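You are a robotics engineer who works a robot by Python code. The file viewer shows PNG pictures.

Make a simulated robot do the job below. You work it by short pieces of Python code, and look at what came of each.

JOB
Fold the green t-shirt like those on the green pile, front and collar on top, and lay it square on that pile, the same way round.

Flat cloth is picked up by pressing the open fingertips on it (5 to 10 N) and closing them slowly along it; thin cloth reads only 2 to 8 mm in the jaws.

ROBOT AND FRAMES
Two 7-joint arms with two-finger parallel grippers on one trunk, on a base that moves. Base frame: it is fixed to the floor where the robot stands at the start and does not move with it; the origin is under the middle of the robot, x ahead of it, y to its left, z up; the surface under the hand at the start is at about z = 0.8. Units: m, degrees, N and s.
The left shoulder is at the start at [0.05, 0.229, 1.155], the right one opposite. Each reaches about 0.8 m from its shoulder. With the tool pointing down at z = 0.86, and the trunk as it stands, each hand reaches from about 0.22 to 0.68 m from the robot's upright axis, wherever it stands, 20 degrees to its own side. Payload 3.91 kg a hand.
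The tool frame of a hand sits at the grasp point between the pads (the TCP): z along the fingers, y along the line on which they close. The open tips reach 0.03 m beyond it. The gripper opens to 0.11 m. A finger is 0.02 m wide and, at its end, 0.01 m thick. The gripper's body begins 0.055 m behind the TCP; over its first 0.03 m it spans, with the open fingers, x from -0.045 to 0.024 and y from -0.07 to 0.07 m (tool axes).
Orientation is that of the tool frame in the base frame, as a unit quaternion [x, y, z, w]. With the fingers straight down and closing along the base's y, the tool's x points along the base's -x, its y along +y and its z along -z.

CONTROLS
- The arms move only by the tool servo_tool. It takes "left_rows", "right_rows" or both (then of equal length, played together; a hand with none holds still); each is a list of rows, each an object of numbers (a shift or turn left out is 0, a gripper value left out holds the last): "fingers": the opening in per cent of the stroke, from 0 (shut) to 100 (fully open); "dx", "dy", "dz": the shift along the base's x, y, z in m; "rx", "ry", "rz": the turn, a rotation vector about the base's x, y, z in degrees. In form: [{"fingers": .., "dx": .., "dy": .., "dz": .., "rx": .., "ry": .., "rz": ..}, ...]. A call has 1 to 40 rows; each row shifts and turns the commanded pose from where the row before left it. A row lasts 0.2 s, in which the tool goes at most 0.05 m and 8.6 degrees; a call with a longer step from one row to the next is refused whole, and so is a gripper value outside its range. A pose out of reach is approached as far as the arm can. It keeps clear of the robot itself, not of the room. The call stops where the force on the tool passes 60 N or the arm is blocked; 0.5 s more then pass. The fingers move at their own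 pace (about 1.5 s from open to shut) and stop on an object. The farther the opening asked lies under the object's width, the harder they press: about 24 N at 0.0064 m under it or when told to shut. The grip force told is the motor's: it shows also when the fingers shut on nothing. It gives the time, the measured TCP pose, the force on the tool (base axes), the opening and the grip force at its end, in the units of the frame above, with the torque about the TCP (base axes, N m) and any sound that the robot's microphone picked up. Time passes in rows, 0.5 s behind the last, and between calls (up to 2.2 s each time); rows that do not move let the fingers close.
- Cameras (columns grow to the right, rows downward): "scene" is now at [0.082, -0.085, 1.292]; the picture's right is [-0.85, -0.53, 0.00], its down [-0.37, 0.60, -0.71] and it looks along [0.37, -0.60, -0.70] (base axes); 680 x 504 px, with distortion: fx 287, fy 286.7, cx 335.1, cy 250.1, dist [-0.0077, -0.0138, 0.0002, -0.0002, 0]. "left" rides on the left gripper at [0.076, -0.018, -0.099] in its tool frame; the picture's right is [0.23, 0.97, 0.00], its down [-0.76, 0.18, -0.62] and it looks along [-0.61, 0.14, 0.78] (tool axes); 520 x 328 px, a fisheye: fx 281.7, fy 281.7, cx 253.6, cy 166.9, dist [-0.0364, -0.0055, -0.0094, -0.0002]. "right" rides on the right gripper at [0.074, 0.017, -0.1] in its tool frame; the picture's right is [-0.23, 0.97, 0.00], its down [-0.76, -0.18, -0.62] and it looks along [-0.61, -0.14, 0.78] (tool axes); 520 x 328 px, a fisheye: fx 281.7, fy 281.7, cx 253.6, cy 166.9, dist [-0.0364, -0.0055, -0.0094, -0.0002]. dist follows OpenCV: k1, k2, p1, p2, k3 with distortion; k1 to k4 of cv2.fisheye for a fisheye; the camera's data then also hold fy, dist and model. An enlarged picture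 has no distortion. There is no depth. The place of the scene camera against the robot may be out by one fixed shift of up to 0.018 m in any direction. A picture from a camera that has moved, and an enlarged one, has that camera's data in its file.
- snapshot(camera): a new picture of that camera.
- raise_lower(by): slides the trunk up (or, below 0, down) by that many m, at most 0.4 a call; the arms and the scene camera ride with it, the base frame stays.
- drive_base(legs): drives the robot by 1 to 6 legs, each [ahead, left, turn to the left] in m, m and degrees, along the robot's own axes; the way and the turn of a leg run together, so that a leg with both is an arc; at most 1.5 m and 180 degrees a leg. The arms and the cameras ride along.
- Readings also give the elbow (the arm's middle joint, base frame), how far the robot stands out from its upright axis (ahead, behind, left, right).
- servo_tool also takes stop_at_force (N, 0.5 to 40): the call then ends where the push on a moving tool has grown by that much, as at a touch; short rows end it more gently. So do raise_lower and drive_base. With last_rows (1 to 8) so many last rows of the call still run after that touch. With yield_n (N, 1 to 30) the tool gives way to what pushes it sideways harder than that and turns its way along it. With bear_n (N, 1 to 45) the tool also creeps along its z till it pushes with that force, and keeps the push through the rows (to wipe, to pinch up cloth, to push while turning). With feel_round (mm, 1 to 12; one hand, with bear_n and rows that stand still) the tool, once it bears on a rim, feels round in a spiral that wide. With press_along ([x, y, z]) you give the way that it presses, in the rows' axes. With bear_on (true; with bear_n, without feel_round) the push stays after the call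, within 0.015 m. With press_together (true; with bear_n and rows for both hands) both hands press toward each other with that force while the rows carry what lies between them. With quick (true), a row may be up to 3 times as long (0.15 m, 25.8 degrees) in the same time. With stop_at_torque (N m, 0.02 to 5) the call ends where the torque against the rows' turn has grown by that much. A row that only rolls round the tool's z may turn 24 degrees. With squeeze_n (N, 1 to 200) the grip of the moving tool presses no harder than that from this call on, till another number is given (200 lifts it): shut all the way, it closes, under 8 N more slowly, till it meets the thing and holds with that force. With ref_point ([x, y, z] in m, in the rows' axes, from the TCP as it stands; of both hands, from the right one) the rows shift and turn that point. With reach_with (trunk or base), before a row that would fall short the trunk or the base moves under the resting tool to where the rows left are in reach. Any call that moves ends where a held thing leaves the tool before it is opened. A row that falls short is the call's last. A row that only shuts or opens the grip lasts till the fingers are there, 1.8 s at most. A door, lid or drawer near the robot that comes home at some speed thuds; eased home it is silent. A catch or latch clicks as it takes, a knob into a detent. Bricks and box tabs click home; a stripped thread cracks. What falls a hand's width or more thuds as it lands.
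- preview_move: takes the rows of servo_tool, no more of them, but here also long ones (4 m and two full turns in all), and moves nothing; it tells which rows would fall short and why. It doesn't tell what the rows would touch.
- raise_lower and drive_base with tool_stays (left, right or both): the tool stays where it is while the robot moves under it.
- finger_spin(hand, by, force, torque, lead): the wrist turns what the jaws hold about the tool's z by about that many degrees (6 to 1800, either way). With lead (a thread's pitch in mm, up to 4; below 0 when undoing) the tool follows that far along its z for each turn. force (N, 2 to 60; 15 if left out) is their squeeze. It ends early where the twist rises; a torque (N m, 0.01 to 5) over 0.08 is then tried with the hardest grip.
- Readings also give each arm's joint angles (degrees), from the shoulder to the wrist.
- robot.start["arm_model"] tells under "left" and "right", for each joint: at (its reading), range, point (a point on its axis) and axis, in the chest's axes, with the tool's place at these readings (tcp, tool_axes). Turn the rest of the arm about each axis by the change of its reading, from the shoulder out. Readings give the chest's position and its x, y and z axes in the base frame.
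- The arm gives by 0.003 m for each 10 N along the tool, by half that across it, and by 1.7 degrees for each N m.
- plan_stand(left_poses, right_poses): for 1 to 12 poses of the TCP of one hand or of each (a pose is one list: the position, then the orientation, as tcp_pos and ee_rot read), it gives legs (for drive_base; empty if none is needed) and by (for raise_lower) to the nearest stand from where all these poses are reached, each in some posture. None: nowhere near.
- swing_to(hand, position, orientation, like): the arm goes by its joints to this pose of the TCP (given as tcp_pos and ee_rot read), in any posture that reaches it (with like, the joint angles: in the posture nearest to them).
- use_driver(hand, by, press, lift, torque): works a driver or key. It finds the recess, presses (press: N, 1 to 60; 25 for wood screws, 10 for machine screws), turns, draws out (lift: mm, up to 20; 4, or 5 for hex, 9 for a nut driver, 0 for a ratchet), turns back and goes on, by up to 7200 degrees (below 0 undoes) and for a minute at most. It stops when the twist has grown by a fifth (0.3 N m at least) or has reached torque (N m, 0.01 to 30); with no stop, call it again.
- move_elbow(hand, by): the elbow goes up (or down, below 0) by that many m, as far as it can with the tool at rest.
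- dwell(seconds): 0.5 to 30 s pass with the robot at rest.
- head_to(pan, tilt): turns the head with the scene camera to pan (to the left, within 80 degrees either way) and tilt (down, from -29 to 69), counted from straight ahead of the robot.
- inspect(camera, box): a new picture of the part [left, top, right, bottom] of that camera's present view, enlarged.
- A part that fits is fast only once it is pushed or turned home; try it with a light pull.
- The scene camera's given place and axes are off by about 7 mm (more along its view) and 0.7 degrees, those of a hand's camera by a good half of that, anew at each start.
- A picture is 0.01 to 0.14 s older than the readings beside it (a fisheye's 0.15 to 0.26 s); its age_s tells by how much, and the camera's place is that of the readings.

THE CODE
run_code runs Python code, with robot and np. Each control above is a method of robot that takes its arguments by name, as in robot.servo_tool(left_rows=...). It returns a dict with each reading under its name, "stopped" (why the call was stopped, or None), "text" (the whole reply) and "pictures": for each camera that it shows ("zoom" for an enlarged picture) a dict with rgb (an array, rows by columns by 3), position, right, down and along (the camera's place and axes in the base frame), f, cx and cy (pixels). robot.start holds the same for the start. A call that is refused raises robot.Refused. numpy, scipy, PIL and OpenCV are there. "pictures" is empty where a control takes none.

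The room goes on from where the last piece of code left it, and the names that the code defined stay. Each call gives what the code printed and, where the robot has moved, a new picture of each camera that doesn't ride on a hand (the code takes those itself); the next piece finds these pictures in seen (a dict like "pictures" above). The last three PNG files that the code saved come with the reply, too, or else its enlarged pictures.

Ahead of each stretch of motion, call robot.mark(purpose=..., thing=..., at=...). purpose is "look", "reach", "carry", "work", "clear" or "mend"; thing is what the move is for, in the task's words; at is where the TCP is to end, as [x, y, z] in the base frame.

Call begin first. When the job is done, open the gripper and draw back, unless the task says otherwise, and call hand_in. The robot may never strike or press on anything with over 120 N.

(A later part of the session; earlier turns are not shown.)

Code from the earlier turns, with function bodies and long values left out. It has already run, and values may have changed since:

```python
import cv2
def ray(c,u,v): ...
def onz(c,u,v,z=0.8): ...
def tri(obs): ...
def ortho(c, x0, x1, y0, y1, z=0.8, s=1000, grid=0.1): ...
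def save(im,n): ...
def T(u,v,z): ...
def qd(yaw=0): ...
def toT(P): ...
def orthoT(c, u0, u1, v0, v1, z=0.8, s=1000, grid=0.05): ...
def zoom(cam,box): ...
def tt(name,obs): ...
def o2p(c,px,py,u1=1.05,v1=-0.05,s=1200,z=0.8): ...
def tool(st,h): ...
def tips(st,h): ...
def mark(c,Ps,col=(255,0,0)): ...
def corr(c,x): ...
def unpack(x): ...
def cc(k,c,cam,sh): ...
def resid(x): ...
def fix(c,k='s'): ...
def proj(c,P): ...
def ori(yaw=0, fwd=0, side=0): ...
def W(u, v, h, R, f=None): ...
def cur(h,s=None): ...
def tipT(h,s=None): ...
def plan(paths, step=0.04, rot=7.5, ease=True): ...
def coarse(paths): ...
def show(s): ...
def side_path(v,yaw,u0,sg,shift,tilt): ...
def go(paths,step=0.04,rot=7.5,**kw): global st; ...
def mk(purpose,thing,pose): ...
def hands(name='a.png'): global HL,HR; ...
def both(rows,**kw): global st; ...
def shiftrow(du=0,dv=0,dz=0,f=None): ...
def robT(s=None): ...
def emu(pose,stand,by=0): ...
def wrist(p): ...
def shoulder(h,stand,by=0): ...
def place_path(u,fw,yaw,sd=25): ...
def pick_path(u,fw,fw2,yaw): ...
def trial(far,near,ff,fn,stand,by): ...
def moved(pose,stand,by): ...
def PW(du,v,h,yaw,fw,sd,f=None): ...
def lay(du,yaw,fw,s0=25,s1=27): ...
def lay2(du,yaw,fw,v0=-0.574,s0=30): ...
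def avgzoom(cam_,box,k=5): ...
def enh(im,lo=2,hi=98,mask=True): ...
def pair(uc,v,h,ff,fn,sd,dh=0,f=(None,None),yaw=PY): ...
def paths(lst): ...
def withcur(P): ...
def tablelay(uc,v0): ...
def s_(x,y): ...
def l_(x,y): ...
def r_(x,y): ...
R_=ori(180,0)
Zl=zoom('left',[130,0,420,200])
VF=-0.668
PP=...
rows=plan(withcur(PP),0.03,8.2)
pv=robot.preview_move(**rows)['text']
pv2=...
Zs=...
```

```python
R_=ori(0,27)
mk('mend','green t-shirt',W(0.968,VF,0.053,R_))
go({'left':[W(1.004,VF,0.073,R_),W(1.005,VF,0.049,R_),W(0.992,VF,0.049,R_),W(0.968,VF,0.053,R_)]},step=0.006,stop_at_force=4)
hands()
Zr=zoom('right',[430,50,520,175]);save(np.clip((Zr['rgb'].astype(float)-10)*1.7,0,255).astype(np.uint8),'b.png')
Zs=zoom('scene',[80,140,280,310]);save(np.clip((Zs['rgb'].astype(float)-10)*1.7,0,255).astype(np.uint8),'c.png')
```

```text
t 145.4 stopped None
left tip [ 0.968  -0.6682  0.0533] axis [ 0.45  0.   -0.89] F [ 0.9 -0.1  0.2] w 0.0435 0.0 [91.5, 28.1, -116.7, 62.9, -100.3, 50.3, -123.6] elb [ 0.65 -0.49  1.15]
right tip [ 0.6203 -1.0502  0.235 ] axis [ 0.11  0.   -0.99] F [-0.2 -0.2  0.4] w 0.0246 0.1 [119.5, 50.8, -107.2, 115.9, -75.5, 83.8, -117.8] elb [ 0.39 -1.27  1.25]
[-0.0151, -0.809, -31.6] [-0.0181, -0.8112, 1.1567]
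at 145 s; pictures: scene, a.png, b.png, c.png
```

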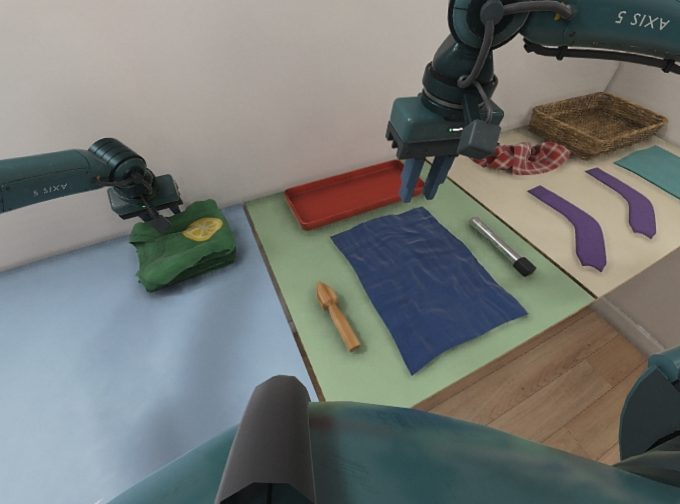

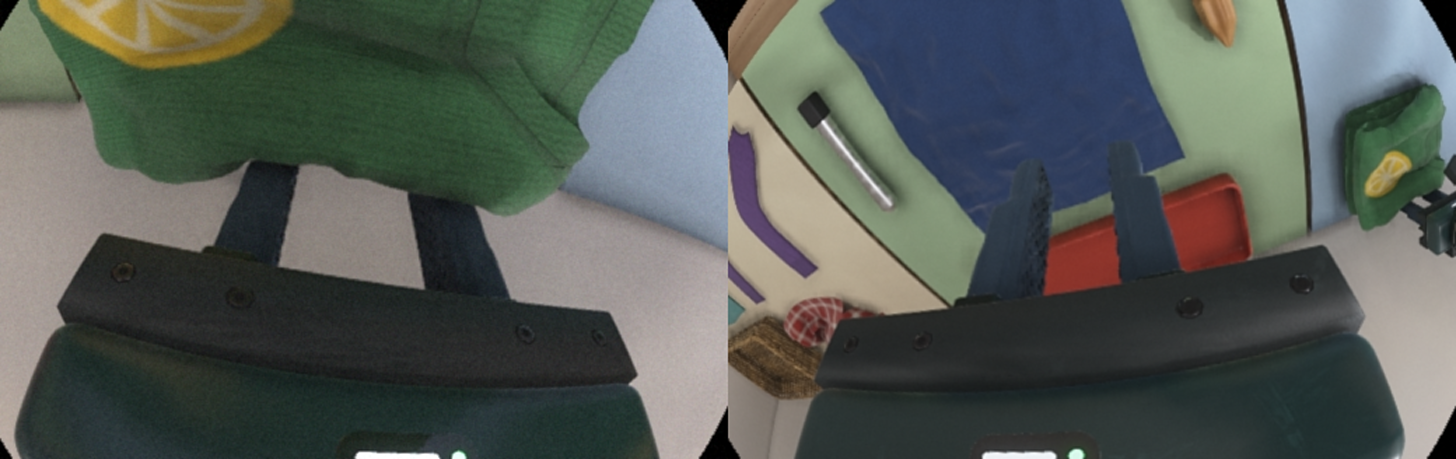

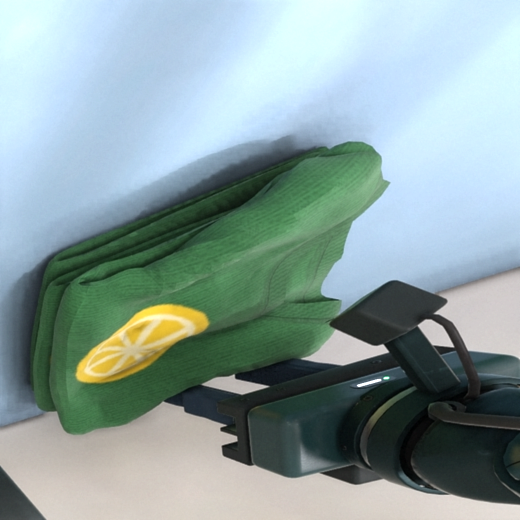

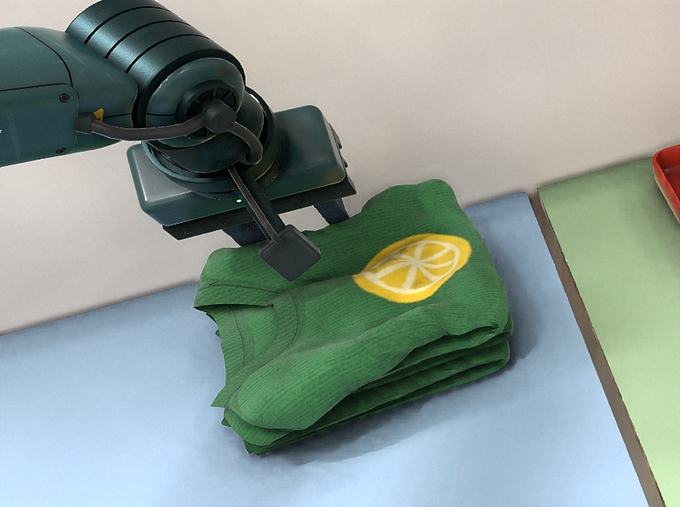

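```python
PP={'left':[W(0.975,VF,0.062,R_),W(0.978,VF,0.09,R_),W(0.95,-0.665,0.135,ori(0,20)),W(0.88,-0.655,0.17,ori(0,5))]}
mk('mend','green t-shirt',PP['left'][-1])
go(PP,step=0.018,rot=5)
hands()
Zl=zoom('left',[100,0,420,200]);print(toT(fix(HL,'l')['position']))
Zs=zoom('scene',[115,185,255,305]);save(np.clip((Zs['rgb'].astype(float)-10)*1.7,0,255).astype(np.uint8),'b.png')
Zr=zoom('right',[430,50,520,175])
save(np.hstack([orthoT(fix(c,k),0.77,1.03,-0.83,-0.54,z=0.847,s=1700,grid=0.02) for c,k in [(Zs,'s'),(Zl,'l'),(Zr,'r')]]),'c.png')
```

```text
t 148.4 stopped None
left tip [ 0.8801 -0.6544  0.1702] axis [ 0.09 -0.   -1.  ] F [ 0.5 -0.2  0.2] w 0.0435 0.0 [104.5, 34.7, -110.2, 71.2, -78.5, 79.2, -134.0] elb [ 0.64 -0.45  1.22]
right tip [ 0.6205 -1.0502  0.2353] axis [ 0.11  0.   -0.99] F [ 0.  -0.3  0.7] w 0.0246 0.1 [119.5, 50.8, -107.2, 115.9, -75.5, 83.7, -117.8] elb [ 0.39 -1.27  1.26]
[-0.0151, -0.809, -31.6] [-0.018, -0.8112, 1.1574]
[ 0.7979 -0.6753  1.089 ]
at 148 s; pictures: scene, a.png, b.png, c.png
```

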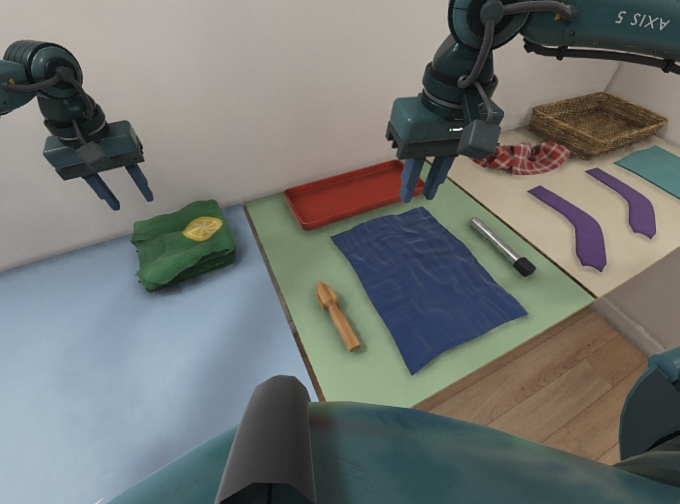

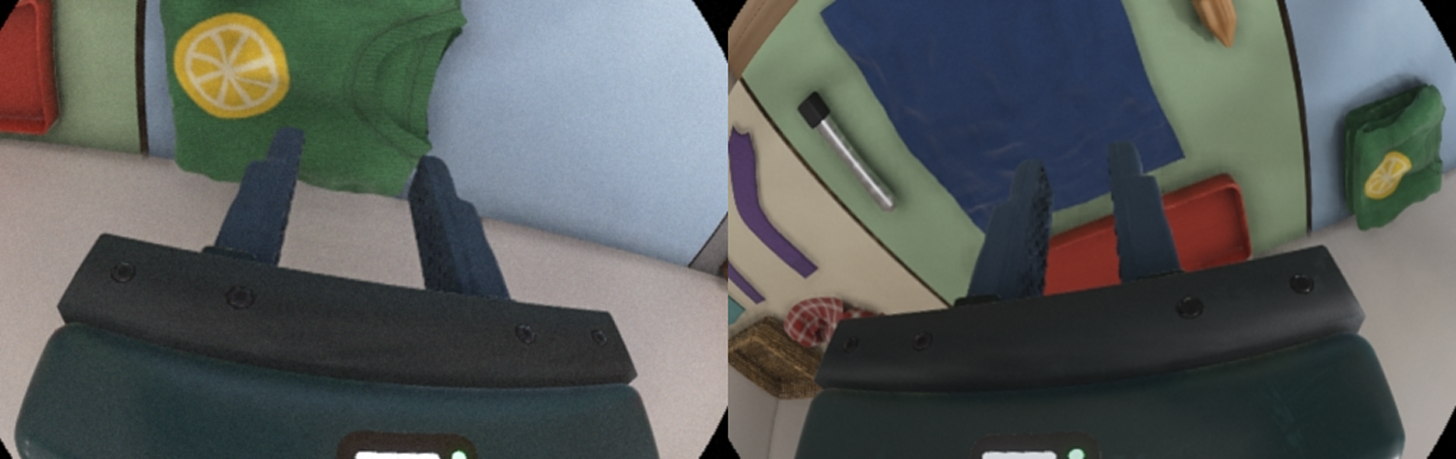

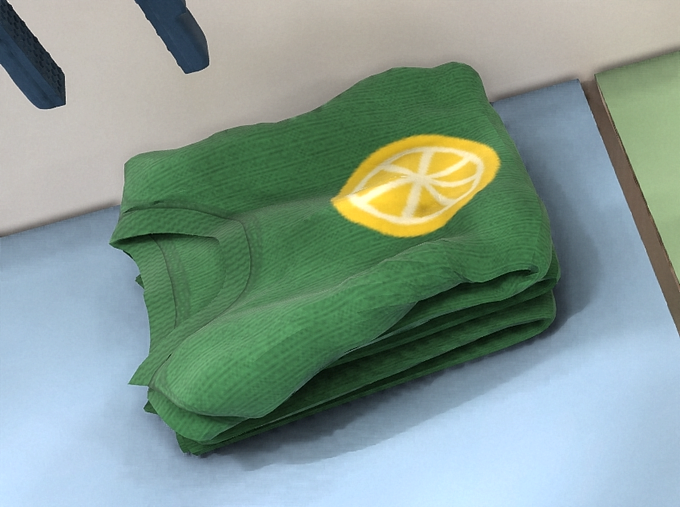

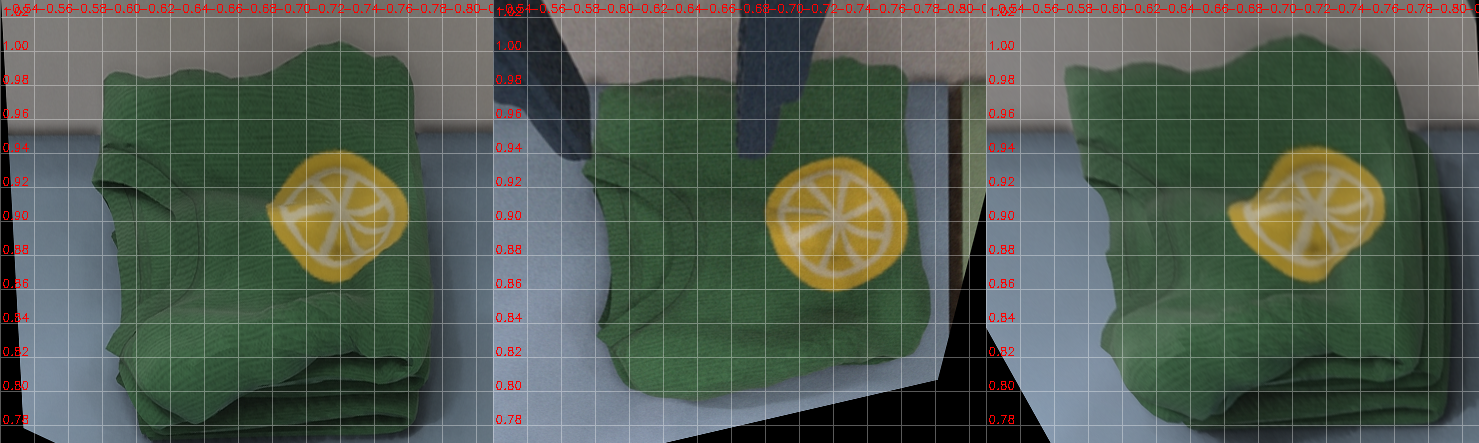

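```python
R_=ori(0,0);VN=-0.653
mk('mend','green t-shirt',W(0.825,VN,0.039,R_))
go({'left':[W(0.80,VN,0.125,ori(0,1)),W(0.772,VN,0.07,R_),W(0.772,VN,0.027,R_)]},step=0.025)
go({'left':[W(0.784,VN,0.027,R_),W(0.796,VN,0.034,R_),W(0.808,VN,0.038,R_),W(0.825,VN,0.039,R_)]},step=0.006,stop_at_force=4)
hands()
Zr=zoom('right',[430,50,520,175]);save(np.clip((Zr['rgb'].astype(float)-10)*1.7,0,255).astype(np.uint8),'b.png')
Zs=zoom('scene',[100,170,280,330]);save(np.clip((Zs['rgb'].astype(float)-10)*1.7,0,255).astype(np.uint8),'c.png')
```

```text
t 150.7 stopped None
left tip [ 0.7714 -0.6533  0.0261] axis [-0.    0.01 -1.  ] F [0.1 0.  0. ] w 0.0435 0.2 [94.2, 41.5, -117.1, 93.5, -88.1, 65.9, -116.9] elb [ 0.63 -0.42  1.17]
right tip [ 0.6203 -1.0501  0.235 ] axis [ 0.11  0.   -0.99] F [ 0.2 -0.2  0.4] w 0.0246 0.1 [119.5, 50.8, -107.2, 115.9, -75.5, 83.7, -117.8] elb [ 0.39 -1.27  1.26]
[-0.0151, -0.809, -31.6] [-0.0181, -0.8112, 1.1571]
t 153.6 stopped None
left tip [ 0.8247 -0.6534  0.0393] axis [-0.    0.01 -1.  ] F [-0.6  0.2  0.3] w 0.0435 0.0 [93.0, 37.0, -114.0, 79.4, -83.2, 69.1, -127.1] elb [ 0.64 -0.44  1.16]
right tip [ 0.6203 -1.0502  0.235 ] axis [ 0.11  0.   -0.99] F [-0.1 -0.5  0.3] w 0.0246 0.0 [119.5, 50.8, -107.2, 115.9, -75.5, 83.7, -117.8] elb [ 0.39 -1.27  1.26]
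[-0.0151, -0.809, -31.6] [-0.0181, -0.8112, 1.1571]
at 154 s; pictures: scene, a.png, b.png, c.png
```

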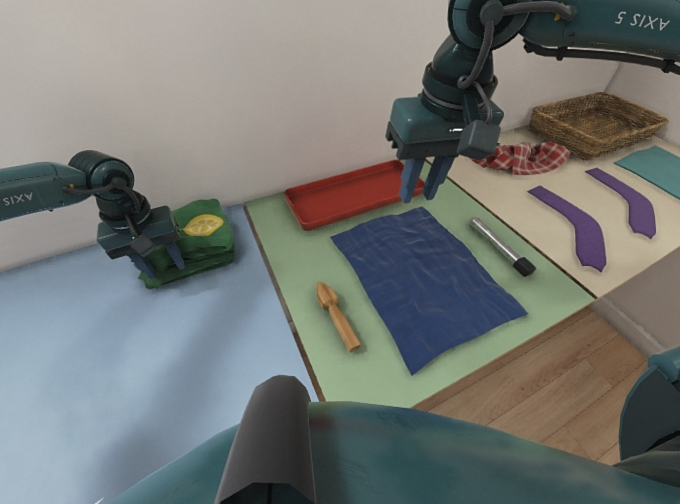

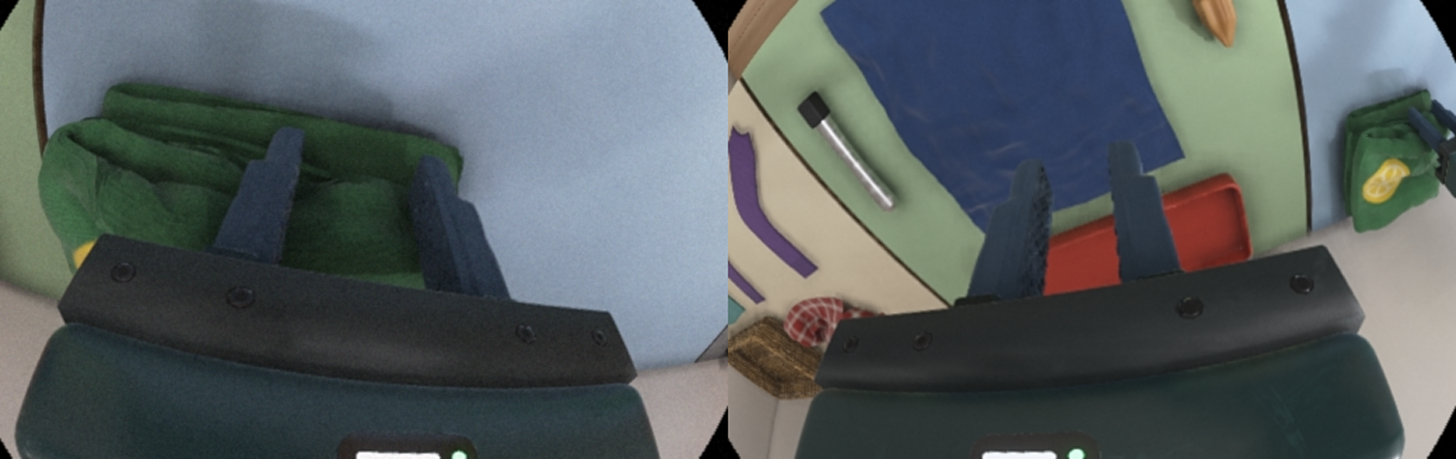

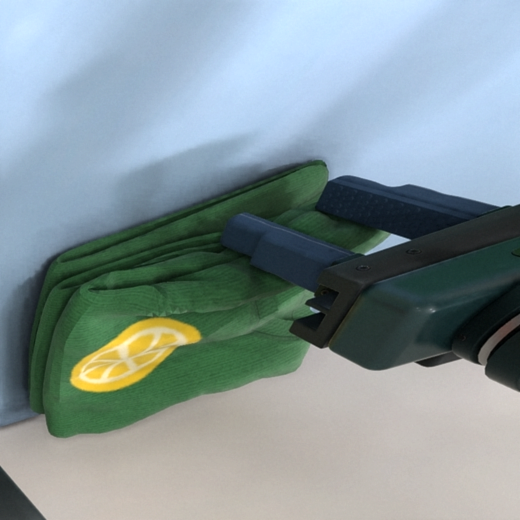

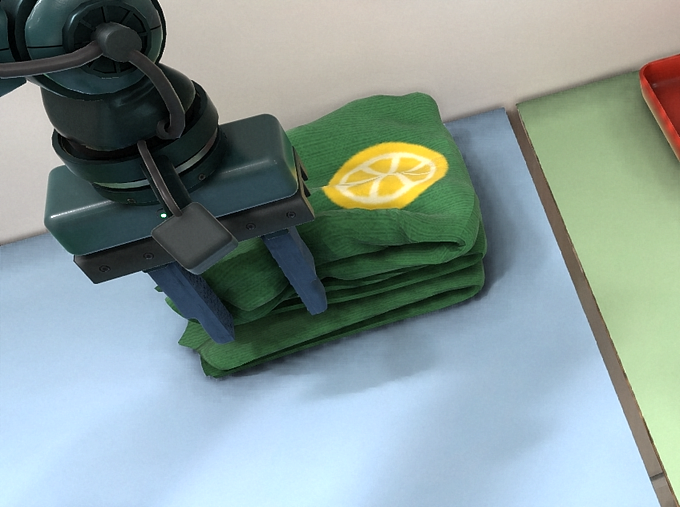

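```python
mk('clear','green t-shirt',W(0.80,-0.57,0.21,ori(0,0)))
go({'left':[W(0.80,VN,0.04,R_),W(0.775,-0.648,0.06,R_),W(0.775,-0.61,0.14,R_),W(0.80,-0.57,0.21,R_)]},step=0.02)
hands()
Zs=zoom('scene',[115,185,255,305]);save(np.clip((Zs['rgb'].astype(float)-10)*1.7,0,255).astype(np.uint8),'b.png')
Zl=zoom('left',[20,0,300,200]);Zr=zoom('right',[430,50,520,175]);print(toT(fix(HL,'l')['position']))
save(np.hstack([orthoT(fix(c,k),0.77,1.03,-0.83,-0.54,z=0.847,s=1700,grid=0.02) for c,k in [(Zs,'s'),(Zl,'l'),(Zr,'r')]]),'c.png')
```

```text
t 156.8 stopped None
left tip [ 0.8003 -0.5691  0.2104] axis [ 0. -0. -1.] F [ 0.  -0.1  0.1] w 0.0435 0.1 [113.7, 53.9, -110.8, 91.6, -76.4, 88.1, -133.3] elb [ 0.58 -0.36  1.23]
right tip [ 0.6203 -1.0503  0.235 ] axis [ 0.11  0.   -0.99] F [-0.5 -0.1  0.2] w 0.0246 0.0 [119.5, 50.8, -107.3, 115.9, -75.5, 83.7, -117.8] elb [ 0.39 -1.27  1.26]
[-0.0151, -0.809, -31.6] [-0.0181, -0.8112, 1.1574]
[ 0.729  -0.5898  1.1358]
at 157 s; pictures: scene, a.png, b.png, c.png
```

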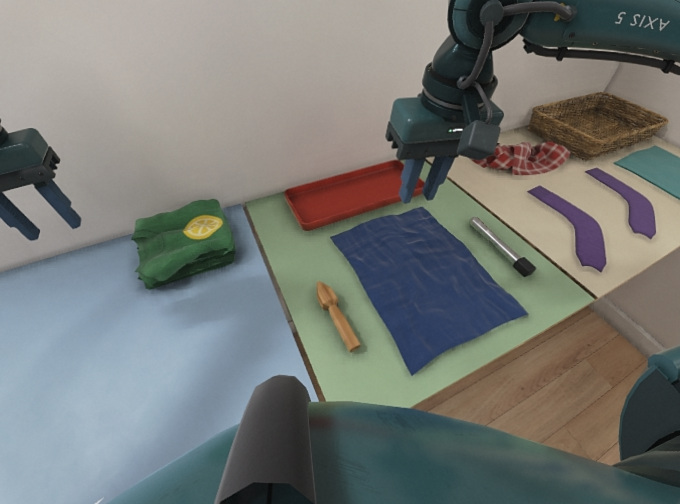

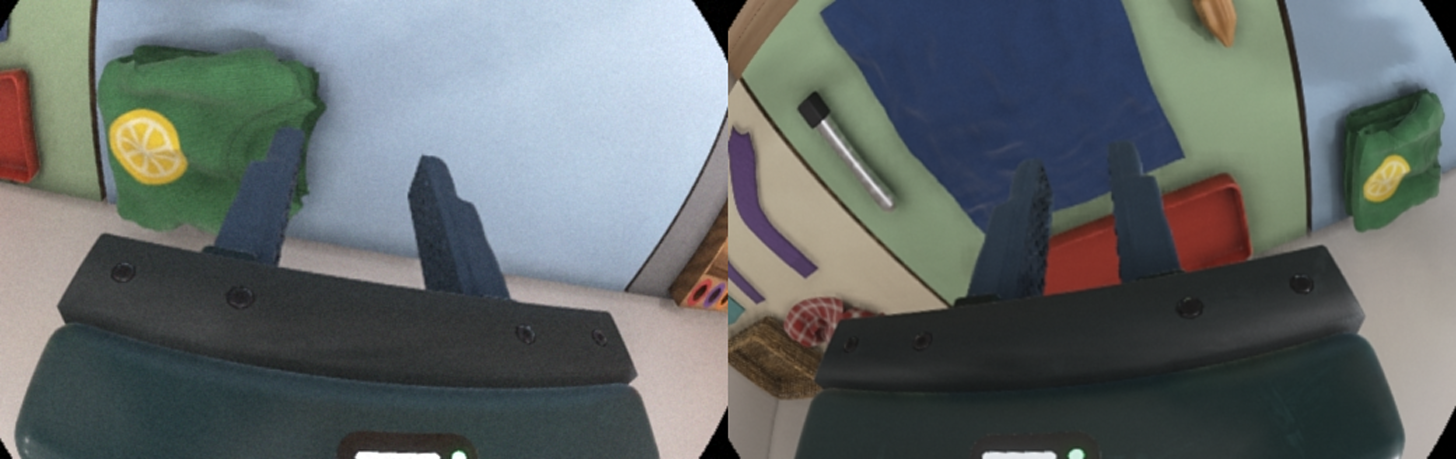

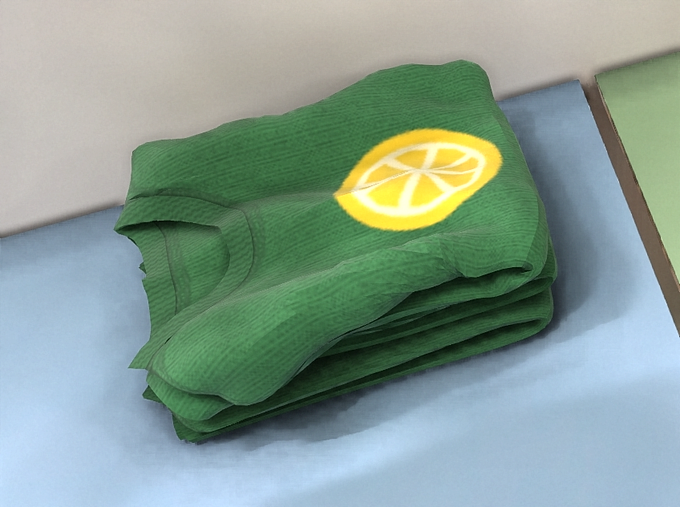

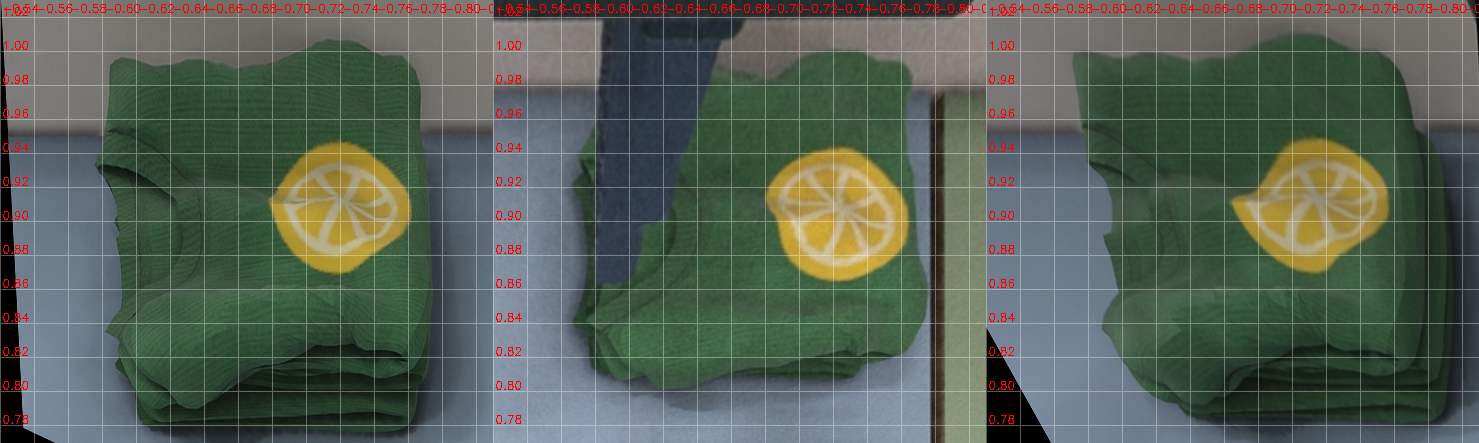

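```python
fs_,fl_,fr_=fix(Zs),fix(Zl,'l'),fix(Zr,'r')
def op(c,px,py,k): return (c,*proj(c,T(1.03-py/1700,-0.54-(px-493*k)/1700,0.847))[0])
tt('lemon',[op(fs_,341,205,0),op(fl_,839,213,1),op(fr_,1320,204,2)])
tt('far shoulder',[op(fs_,112,62,0),op(fr_,1074,55,2)])
tt('far fold corner',[op(fs_,413,60,0),op(fl_,905,66,1),op(fr_,1392,55,2)])
tt('colF',[op(fs_,96,165,0),op(fr_,1089,162,2)])
tt('colN',[op(fs_,105,331,0),op(fr_,1102,328,2)])
tt('near fold',[op(fs_,410,352,0),op(fl_,897,352,1)])
save(np.hstack([cv2.resize(np.clip((Zl['rgb'].astype(float)-10)*1.6,0,255).astype(np.uint8),(700,700)),cv2.resize(np.clip((Zr['rgb'].astype(float)-10)*1.7,0,255).astype(np.uint8),(700,700))]),'a.png')
```

```text
lemon [ 0.9026 -0.7414  0.8523] [array([0. , 0.5]), array([-0.5,  0.8]), array([ 0.1, -0.9])]
far shoulder [ 0.9748 -0.6123  0.8613] [array([-0.6, -1.6]), array([-0.6, -0.9])]
far fold corner [ 0.9907 -0.7822  0.8498] [array([-1.7,  0.5]), array([-1.1,  1.1]), array([-1. , -1.4])]
colF [ 0.9413 -0.5934  0.8411] [array([-0.5, -1.1]), array([-0.5, -0.6])]
colN [ 0.8447 -0.5976  0.8385] [array([-0.4, -0.8]), array([-0.4, -0.5])]
near fold [ 0.8247 -0.7804  0.8441] [array([-0.6,  2. ]), array([-0.9,  0.7])]
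at 157 s; pictures: a.png
```

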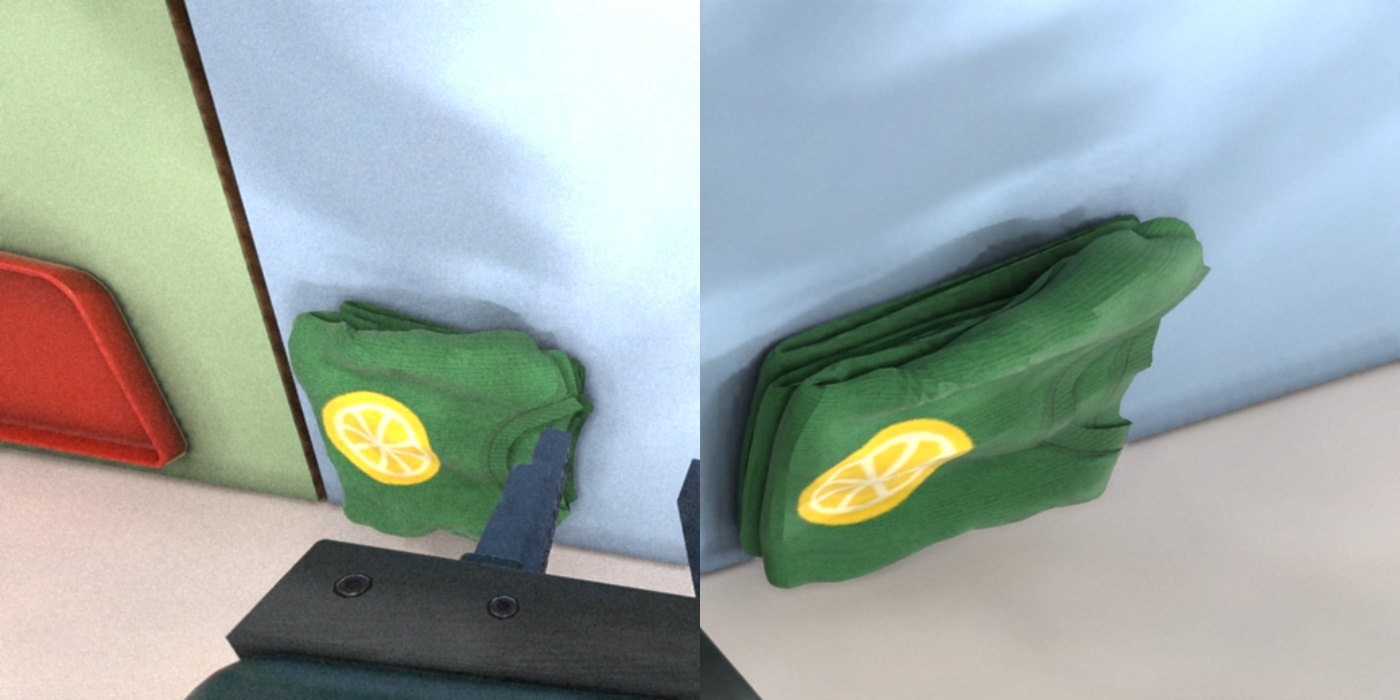

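```python
PP={'left':[W(0.73,-0.51,0.235,ori(0,0),100),W(0.66,-0.46,0.245,ori(0,0),100)],'right':[W(0.605,-1.055,0.24,ori(-12,4),100),W(0.59,-1.06,0.245,ori(-12,2),100)]}
mk('clear','green t-shirt',PP['left'][-1])
go(PP,step=0.03)
Zs=zoom('scene',[115,185,255,305]);save(np.clip((Zs['rgb'].astype(float)-10)*1.5,0,255).astype(np.uint8),'a.png')
```

```text
t 159.1 stopped None
left tip [ 0.6599 -0.4604  0.2444] axis [-0. -0. -1.] F [ 0.2 -0.2  0.1] w 0.1099 0.1 [123.9, 86.4, -104.3, 119.8, -78.0, 105.7, -132.9] elb [ 0.45 -0.26  1.17]
right tip [ 0.5898 -1.0598  0.2451] axis [ 0.03  0.   -1.  ] F [-0.1  0.2  0.3] w 0.1099 0.0 [122.4, 53.7, -107.8, 118.1, -70.8, 87.9, -119.0] elb [ 0.37 -1.27  1.26]
[-0.0151, -0.809, -31.6] [-0.018, -0.8111, 1.1571]
at 159 s; pictures: scene, a.png
```

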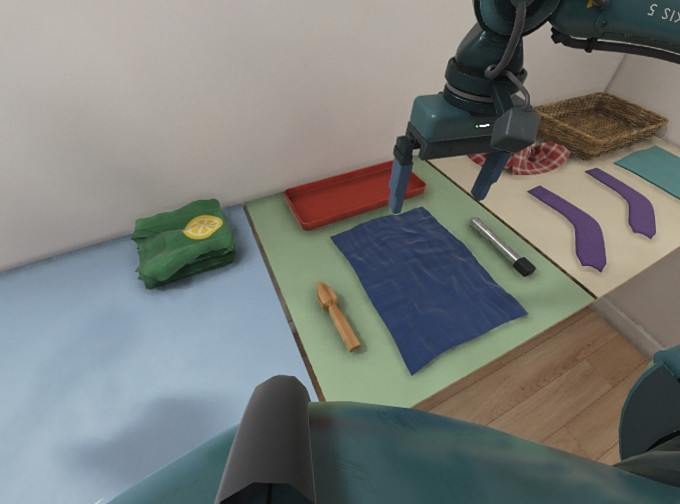

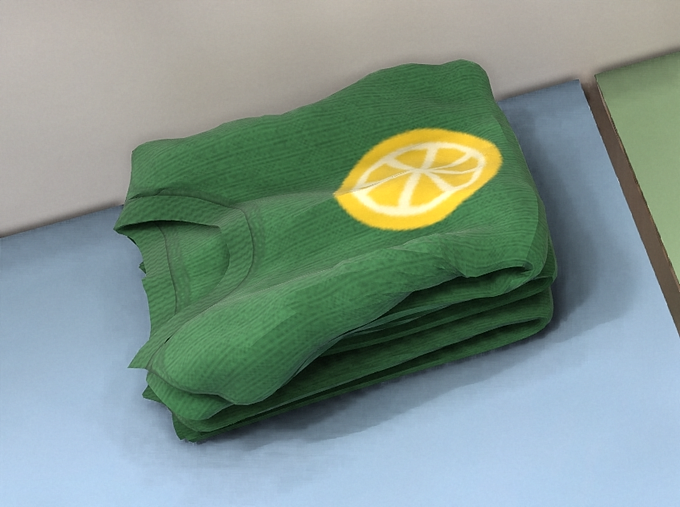

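Request:
hand_in()

```text
Handed in.
```

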